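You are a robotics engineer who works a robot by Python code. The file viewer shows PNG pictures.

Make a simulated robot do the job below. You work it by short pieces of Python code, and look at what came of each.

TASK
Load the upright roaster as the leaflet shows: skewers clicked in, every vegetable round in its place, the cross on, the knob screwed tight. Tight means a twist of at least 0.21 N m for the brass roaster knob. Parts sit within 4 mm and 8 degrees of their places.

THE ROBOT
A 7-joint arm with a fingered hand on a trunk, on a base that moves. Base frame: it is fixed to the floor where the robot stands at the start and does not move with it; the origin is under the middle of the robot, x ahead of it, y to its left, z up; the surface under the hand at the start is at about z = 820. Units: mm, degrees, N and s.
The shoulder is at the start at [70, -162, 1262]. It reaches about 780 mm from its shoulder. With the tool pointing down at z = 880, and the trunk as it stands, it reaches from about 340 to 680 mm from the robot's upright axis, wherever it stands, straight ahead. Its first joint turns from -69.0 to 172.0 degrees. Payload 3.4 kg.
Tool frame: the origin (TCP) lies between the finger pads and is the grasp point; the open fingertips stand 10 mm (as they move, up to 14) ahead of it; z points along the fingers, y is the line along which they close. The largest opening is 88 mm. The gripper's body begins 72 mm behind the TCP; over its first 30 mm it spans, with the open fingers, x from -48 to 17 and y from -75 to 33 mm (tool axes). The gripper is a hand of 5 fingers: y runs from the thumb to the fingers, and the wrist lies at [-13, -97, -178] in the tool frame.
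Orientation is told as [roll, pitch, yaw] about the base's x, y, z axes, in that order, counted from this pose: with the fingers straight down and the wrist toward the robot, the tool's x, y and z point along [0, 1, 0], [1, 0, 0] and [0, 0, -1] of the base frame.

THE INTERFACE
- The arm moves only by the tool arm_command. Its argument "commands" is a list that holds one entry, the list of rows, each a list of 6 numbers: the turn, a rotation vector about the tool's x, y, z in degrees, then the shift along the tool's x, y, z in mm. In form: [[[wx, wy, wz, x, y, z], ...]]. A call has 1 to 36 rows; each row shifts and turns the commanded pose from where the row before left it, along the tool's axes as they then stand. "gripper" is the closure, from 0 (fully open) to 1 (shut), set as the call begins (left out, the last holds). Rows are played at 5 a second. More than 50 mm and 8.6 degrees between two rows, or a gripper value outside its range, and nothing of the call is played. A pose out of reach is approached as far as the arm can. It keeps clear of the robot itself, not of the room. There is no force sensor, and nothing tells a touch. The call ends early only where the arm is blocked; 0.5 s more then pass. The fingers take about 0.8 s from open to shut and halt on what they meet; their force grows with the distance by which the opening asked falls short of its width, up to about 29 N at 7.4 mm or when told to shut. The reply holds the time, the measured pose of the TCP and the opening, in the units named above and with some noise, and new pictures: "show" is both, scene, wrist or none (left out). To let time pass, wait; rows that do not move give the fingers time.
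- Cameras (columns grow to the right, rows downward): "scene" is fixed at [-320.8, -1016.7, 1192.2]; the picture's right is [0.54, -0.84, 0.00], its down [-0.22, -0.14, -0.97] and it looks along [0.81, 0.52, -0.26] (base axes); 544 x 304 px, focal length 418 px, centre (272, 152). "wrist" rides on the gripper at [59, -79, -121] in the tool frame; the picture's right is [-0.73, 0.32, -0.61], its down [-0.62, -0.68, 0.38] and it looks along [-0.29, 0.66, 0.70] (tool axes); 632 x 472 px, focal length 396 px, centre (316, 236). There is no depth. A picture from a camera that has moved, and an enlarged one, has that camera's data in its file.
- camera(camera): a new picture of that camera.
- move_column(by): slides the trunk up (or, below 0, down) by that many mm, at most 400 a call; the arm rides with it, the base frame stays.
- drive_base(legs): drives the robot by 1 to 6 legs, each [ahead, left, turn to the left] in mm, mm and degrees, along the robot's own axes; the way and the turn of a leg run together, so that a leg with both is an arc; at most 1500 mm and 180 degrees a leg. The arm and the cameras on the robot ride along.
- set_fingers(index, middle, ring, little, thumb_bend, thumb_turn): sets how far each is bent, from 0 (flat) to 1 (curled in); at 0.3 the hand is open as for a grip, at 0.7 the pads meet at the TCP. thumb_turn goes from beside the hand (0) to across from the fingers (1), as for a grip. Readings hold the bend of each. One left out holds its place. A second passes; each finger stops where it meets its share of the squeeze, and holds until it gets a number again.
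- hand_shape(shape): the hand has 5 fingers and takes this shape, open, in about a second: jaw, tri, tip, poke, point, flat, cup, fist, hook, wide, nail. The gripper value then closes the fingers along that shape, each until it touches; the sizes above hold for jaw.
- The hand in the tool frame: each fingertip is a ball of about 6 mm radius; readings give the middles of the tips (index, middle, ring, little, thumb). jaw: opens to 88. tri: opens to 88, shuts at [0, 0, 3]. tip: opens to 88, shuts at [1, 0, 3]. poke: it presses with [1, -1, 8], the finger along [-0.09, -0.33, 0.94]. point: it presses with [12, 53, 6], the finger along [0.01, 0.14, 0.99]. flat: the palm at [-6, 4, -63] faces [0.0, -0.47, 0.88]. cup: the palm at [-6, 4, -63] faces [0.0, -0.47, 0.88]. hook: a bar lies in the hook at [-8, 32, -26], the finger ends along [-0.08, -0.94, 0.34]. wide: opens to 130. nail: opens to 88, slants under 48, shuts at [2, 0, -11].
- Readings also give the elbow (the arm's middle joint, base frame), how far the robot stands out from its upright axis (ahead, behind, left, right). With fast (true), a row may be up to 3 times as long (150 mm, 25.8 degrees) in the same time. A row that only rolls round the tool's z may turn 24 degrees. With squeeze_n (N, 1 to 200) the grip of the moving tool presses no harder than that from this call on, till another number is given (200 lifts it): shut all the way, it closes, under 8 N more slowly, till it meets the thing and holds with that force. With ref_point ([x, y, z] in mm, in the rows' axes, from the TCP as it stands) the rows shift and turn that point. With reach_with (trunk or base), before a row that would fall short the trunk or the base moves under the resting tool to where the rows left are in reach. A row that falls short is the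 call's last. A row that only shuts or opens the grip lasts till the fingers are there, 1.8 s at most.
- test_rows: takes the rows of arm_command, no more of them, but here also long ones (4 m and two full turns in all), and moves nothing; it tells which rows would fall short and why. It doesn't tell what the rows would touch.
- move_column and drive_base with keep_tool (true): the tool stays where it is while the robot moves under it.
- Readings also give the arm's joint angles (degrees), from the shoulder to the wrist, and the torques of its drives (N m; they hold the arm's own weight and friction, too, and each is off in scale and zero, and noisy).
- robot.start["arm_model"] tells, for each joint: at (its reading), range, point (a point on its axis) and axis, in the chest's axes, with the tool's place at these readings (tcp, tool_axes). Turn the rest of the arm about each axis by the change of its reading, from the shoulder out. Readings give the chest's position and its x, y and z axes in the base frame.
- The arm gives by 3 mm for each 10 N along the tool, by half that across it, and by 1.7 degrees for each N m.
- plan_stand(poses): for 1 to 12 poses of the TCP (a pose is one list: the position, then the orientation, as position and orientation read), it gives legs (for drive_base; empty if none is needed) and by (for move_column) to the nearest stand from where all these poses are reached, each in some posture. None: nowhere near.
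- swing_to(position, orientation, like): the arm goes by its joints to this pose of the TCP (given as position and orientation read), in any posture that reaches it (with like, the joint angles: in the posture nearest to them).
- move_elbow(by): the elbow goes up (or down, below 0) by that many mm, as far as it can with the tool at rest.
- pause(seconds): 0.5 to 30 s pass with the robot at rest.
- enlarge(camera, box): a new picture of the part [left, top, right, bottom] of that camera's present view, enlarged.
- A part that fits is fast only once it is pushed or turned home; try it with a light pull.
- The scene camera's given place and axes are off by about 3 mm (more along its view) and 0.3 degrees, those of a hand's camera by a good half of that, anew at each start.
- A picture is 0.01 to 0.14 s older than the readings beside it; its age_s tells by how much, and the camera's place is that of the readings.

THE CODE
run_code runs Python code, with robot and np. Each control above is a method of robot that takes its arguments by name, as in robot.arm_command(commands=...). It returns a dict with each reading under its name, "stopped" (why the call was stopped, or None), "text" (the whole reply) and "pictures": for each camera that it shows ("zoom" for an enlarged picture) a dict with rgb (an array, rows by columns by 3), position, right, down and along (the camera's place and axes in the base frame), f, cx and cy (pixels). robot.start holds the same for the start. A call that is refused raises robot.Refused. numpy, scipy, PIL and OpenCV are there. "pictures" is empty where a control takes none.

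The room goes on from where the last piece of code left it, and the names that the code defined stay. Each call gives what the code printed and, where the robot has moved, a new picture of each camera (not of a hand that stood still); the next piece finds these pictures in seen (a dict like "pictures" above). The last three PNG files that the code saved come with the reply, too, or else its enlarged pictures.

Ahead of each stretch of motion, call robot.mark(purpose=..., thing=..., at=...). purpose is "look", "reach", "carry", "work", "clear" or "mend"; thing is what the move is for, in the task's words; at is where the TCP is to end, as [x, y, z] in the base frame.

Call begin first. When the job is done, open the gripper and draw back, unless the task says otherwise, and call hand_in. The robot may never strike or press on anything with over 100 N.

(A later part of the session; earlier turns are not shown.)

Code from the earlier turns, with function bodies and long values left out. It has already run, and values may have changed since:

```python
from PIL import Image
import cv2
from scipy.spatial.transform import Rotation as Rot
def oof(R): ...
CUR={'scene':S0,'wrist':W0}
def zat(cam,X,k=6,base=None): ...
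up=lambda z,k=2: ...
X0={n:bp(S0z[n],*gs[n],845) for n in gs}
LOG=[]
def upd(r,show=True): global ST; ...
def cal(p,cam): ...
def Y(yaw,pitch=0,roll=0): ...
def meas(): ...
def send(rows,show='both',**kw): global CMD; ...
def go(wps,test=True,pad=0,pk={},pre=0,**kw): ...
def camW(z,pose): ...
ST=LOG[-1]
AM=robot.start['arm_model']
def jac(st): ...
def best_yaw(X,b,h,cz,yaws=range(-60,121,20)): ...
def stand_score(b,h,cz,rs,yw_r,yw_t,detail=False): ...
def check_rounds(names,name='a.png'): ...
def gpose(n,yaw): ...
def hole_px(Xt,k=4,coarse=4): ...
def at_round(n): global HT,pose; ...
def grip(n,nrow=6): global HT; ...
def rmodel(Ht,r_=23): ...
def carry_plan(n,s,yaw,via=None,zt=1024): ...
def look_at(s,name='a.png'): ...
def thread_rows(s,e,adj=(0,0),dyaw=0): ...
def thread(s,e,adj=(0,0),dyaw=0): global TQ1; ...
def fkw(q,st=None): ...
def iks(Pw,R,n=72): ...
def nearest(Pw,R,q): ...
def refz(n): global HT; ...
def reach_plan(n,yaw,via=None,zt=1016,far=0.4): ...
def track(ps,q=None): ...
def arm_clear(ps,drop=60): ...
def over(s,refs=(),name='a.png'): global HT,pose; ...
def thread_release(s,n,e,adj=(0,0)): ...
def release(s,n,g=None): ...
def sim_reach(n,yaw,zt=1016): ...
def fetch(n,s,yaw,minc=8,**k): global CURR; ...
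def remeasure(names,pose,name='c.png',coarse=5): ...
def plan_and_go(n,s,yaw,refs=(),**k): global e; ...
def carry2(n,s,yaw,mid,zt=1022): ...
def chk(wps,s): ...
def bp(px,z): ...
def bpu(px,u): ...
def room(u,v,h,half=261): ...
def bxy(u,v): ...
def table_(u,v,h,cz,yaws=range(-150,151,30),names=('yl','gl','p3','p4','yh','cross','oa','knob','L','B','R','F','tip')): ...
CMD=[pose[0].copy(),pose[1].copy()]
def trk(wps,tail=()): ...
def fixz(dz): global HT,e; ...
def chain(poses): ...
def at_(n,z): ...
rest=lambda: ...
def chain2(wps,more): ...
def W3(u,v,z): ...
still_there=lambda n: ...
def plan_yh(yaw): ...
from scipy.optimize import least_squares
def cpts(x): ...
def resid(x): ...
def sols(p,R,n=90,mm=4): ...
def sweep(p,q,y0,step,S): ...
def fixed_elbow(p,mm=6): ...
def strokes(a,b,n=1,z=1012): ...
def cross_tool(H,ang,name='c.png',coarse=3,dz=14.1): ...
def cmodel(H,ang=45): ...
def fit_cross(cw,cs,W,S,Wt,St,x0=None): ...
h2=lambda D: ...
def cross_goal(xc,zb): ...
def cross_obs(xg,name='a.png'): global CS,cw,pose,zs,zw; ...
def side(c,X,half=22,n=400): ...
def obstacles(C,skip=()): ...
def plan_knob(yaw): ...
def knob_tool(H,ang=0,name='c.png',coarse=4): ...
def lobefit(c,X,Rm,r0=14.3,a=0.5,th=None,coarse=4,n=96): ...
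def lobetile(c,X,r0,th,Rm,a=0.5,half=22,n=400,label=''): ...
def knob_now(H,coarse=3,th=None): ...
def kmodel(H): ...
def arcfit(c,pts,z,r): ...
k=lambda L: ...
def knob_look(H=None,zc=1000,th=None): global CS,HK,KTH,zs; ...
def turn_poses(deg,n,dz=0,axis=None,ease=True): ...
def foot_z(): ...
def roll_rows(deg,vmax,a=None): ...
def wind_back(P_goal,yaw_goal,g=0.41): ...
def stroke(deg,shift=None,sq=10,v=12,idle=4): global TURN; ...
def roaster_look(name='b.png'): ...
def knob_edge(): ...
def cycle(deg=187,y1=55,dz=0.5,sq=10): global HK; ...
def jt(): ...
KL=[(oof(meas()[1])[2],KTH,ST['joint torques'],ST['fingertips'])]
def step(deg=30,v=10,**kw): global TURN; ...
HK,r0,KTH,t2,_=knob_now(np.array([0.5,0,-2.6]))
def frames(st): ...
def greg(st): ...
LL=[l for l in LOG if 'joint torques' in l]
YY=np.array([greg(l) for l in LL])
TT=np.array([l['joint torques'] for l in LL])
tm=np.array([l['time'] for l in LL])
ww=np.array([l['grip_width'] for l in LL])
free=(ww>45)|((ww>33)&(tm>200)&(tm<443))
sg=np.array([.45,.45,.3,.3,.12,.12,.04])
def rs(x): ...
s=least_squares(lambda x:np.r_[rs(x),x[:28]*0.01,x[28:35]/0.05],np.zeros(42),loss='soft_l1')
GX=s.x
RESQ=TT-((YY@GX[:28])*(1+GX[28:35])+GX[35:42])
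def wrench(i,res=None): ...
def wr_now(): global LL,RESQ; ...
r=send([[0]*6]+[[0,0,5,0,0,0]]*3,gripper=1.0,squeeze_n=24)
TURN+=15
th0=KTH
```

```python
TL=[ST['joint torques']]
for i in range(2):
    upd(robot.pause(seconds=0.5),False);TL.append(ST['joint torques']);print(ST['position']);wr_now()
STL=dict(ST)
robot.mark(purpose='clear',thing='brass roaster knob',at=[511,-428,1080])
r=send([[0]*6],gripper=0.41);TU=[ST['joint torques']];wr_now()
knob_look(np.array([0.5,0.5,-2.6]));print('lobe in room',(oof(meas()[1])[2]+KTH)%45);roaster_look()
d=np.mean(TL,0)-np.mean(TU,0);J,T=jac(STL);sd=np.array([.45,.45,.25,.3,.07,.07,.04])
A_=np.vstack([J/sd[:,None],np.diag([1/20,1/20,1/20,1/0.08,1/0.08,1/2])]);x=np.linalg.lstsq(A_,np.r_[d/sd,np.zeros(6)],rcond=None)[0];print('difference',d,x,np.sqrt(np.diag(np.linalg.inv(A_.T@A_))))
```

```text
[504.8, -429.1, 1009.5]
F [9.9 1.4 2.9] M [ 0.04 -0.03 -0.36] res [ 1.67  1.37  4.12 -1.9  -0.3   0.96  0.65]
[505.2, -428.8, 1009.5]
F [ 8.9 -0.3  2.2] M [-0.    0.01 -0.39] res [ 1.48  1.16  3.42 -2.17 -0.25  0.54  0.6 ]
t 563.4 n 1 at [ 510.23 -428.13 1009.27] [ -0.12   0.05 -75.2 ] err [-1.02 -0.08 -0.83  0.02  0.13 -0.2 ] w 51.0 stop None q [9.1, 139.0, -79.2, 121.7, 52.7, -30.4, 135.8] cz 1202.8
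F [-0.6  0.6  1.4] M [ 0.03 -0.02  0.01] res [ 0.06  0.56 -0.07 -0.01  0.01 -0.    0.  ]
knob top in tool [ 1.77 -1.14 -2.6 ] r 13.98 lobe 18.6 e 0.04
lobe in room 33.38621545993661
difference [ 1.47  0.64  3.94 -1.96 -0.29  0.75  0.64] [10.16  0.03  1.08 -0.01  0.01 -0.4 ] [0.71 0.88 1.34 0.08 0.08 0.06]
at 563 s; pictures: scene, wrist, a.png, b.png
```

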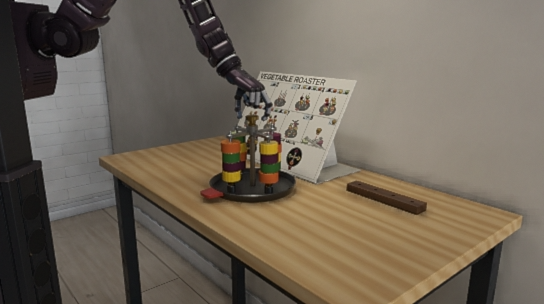

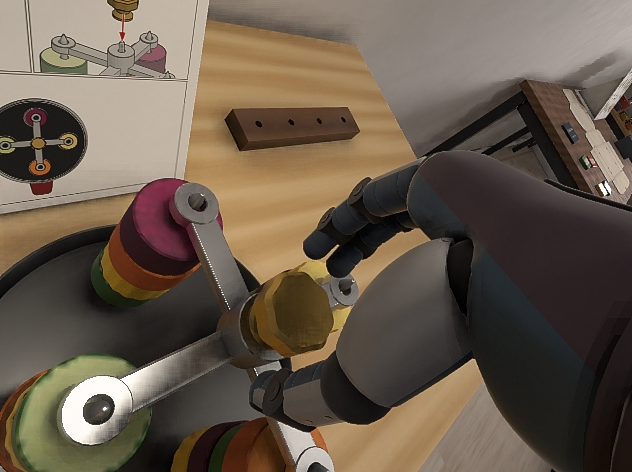

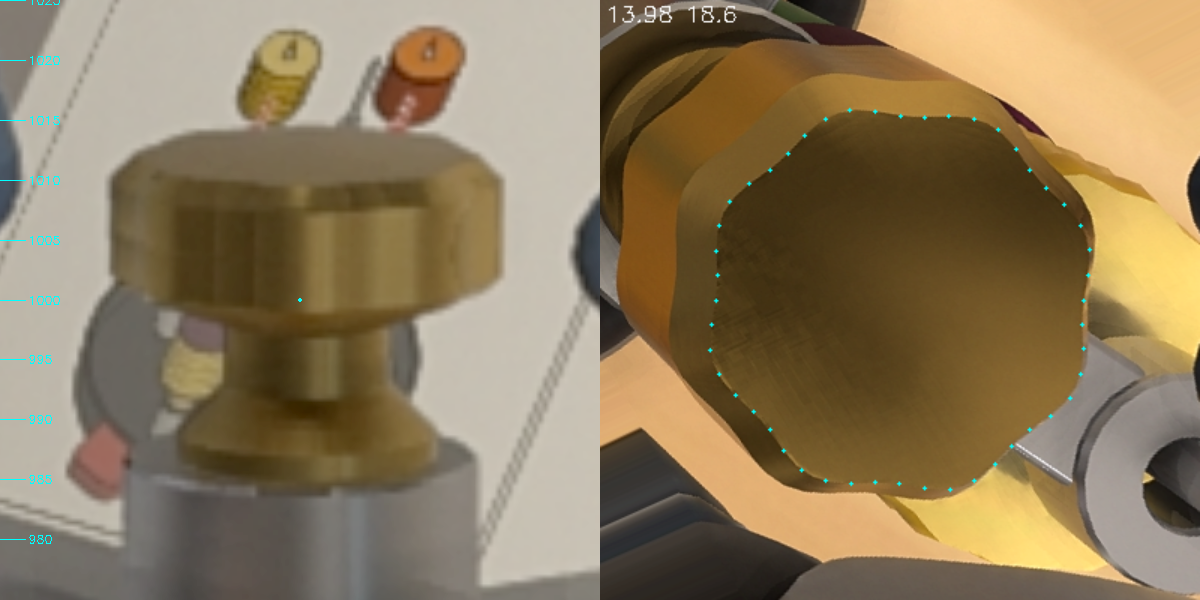

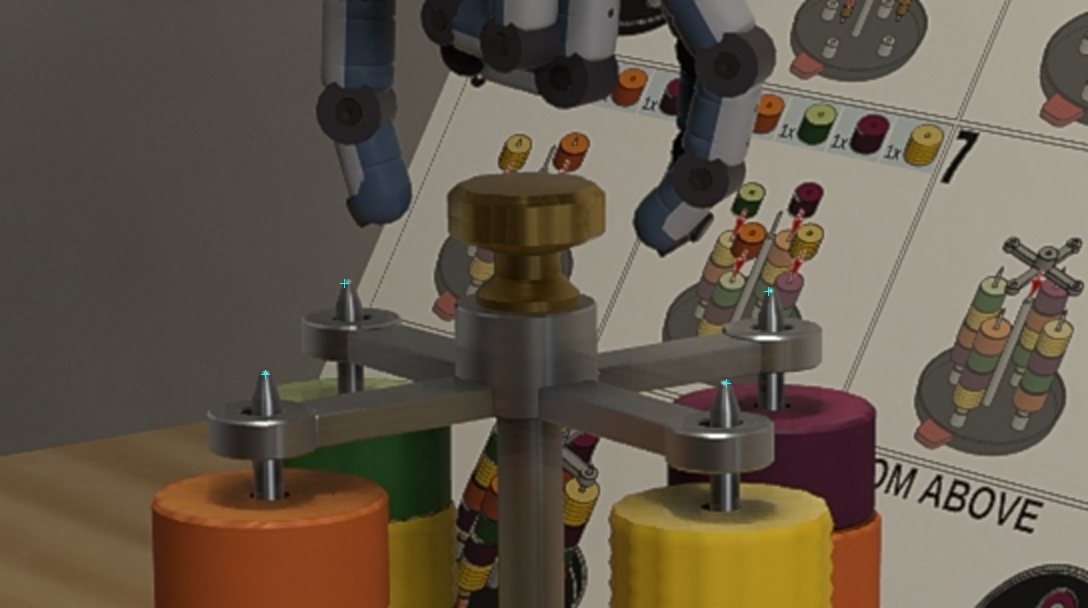

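```python
P_end=CMD[0]+[-10,30,120]
w_=[(CMD[0]+[0,0,45],CMD[1],24,18),(P_end,Y(-60))]
print(chain2(w_,[]));robot.mark(purpose='clear',thing='brass roaster knob',at=P_end.round().tolist())
r=go(w_,gripper=0.15)
z=zat('scene',np.array([510.6,-427.4,915]),3);Image.fromarray(up(z,2.4)).save('a.png')
z=zat('wrist',np.array([510.6,-427.4,940]),2,camW(CUR['wrist'],meas()));Image.fromarray(up(z,1.8)).save('b.png')
```

```text
(6, 'every row is in reach')
t 565.9 n 6 at [ 501.01 -398.93 1130.38] [ -0.13  -0.01 -60.22] err [-0.24 -0.88  0.28 -0.07  0.11 -0.22] w 74.3 stop None q [60.5, 146.7, -65.5, 124.8, 77.8, -69.5, 75.6] cz 1204.0
at 566 s; pictures: scene, wrist, a.png, b.png
```

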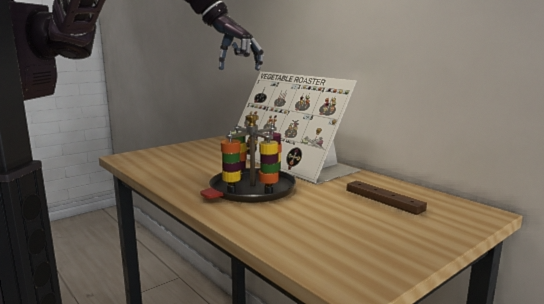

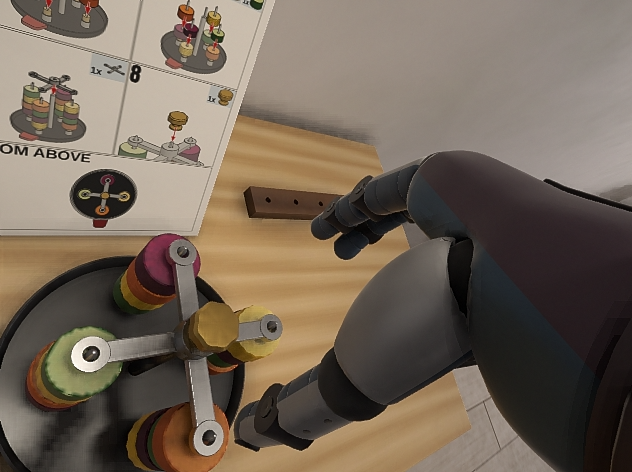

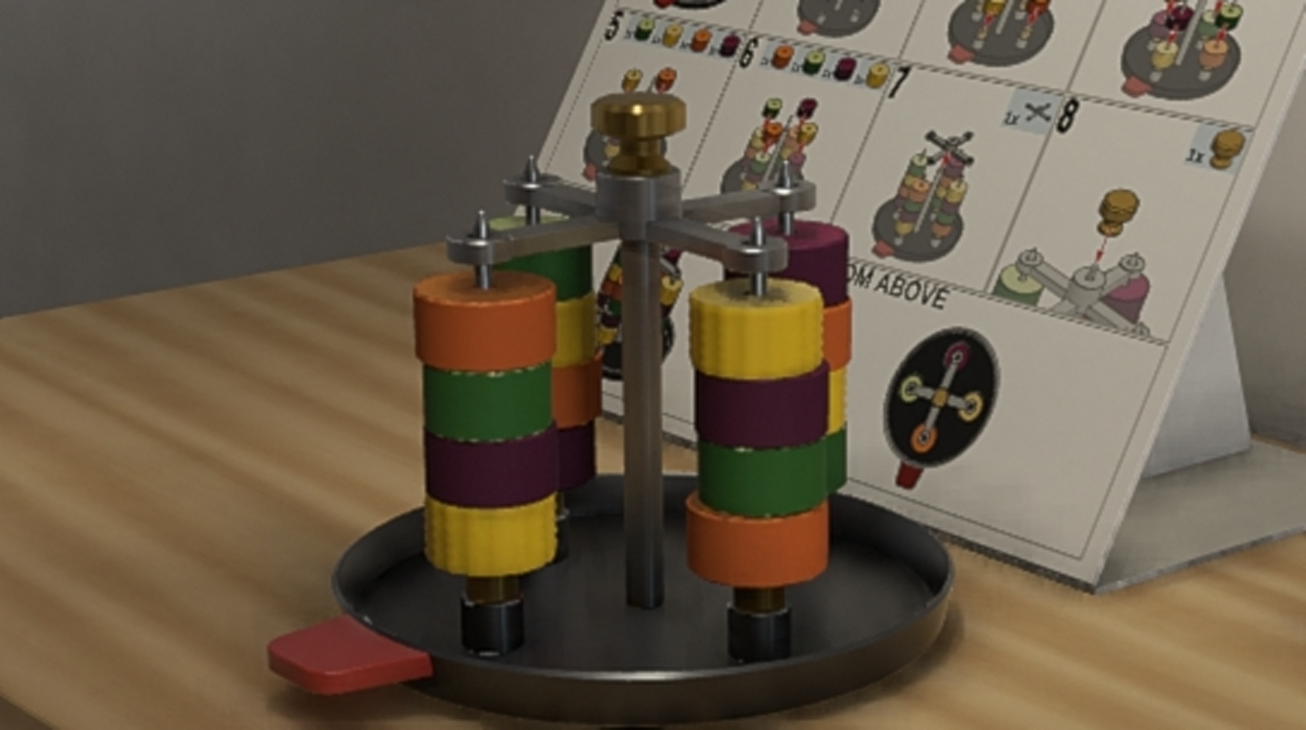

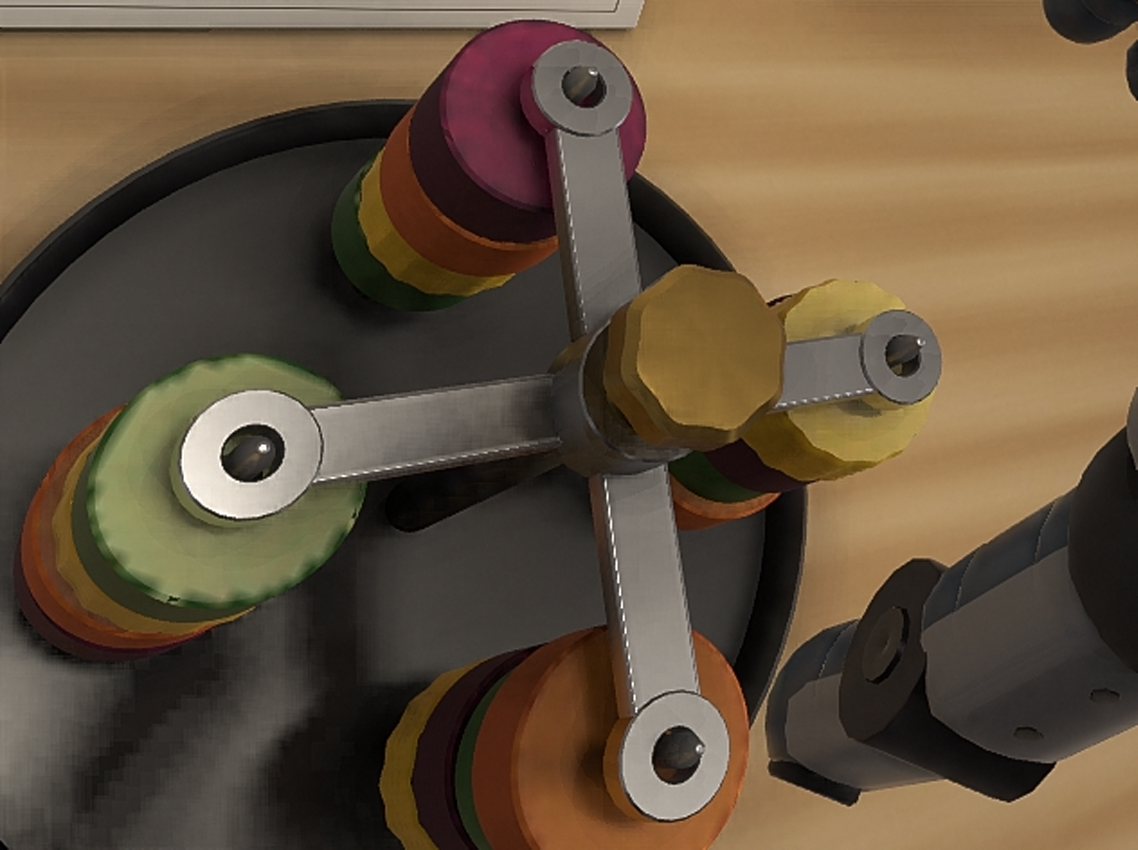

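```python
z=zat('scene',np.array([510.6,-427.4,915]),3);c=cal(z,'scene');ts=[]
for s_ in 'FLBR':
    X=np.r_[X0[s_][:2],915.];im=np.ascontiguousarray(np.clip((side(c,X,80,640)/255.)**0.75*280,0,255).astype(np.uint8))
    for j in range(5):
        y=int(round(319.5-(859.5+24*j-915)*639/160))
        for x0 in(205,405):cv2.line(im,(x0,y),(x0+30,y),(0,255,255),1)
    cv2.drawMarker(im,(320,int(round(319.5-(981.6-915)*639/160))),(255,0,0),0,9);im=im[:,170:470].copy();cv2.putText(im,s_,(4,18),0,0.6,(255,255,255),2);ts.append(im)
Image.fromarray(np.hstack(ts)).save('a.png')
now=robot.camera(camera='scene')['pictures']['scene']['rgb'];st=robot.start['pictures']['scene']['rgb']
g=lambda a:cv2.resize(cv2.cvtColor(a,cv2.COLOR_RGB2GRAY)[60:290,140:544],None,fx=3,fy=3,interpolation=cv2.INTER_CUBIC)
Image.fromarray(np.dstack([g(st),g(now),g(now)])).save('b.png')
```

```text
at 566 s; pictures: a.png, b.png
```

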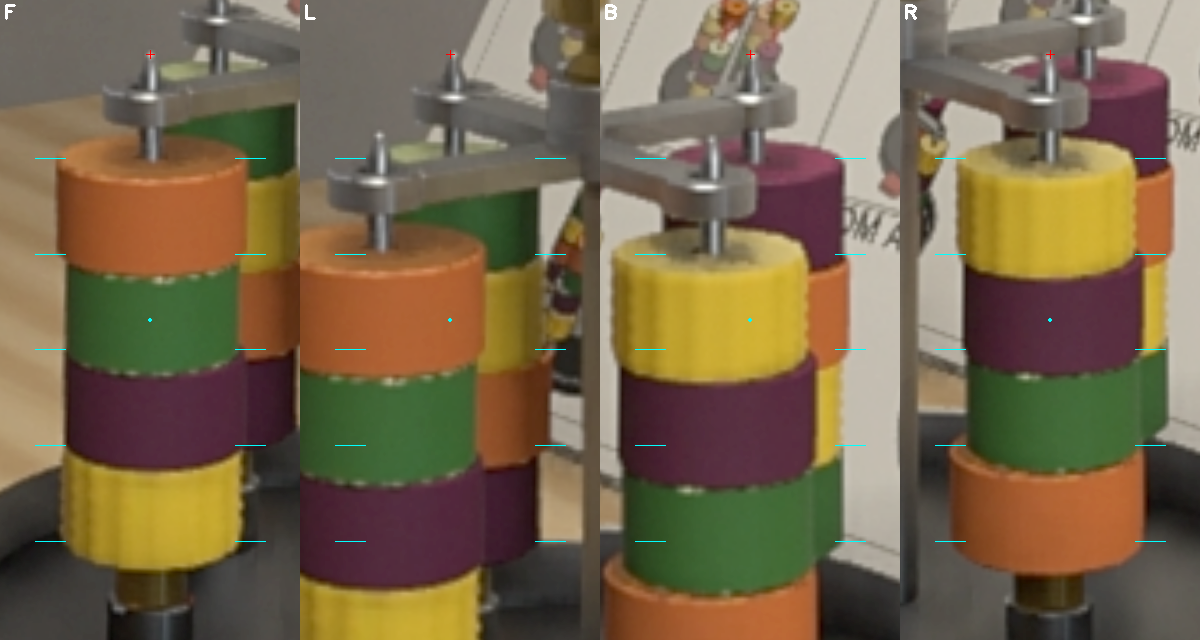

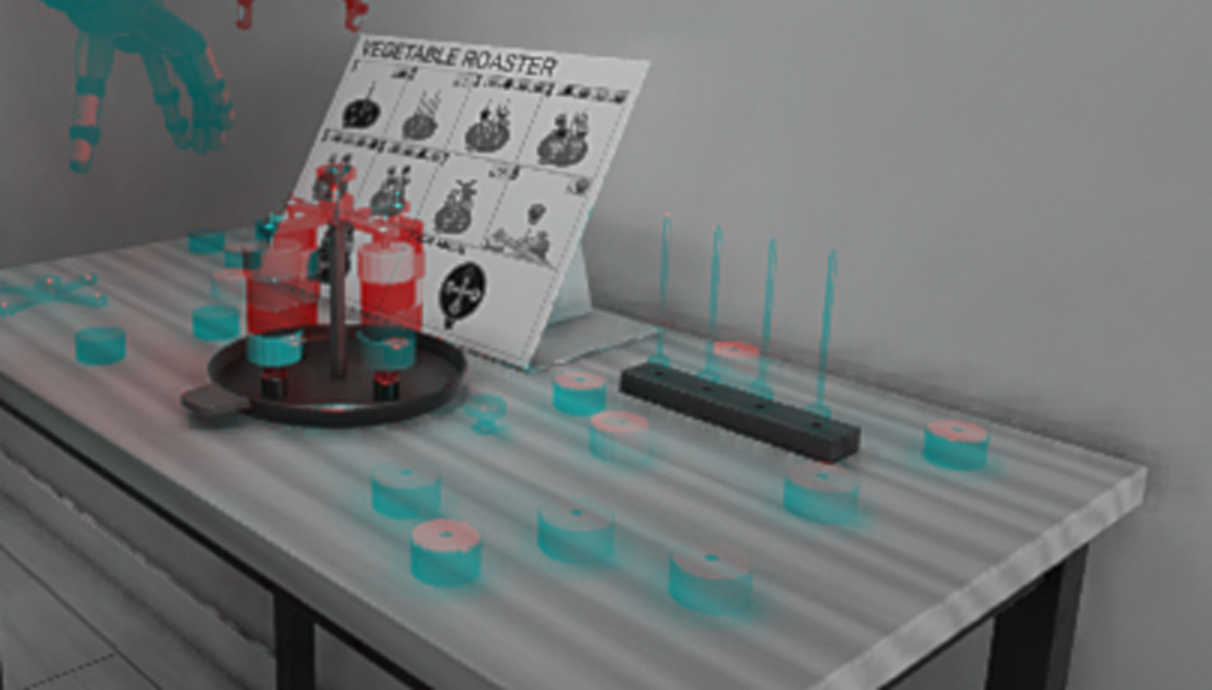

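Request:
hand_in()

```text
Handed in.
```

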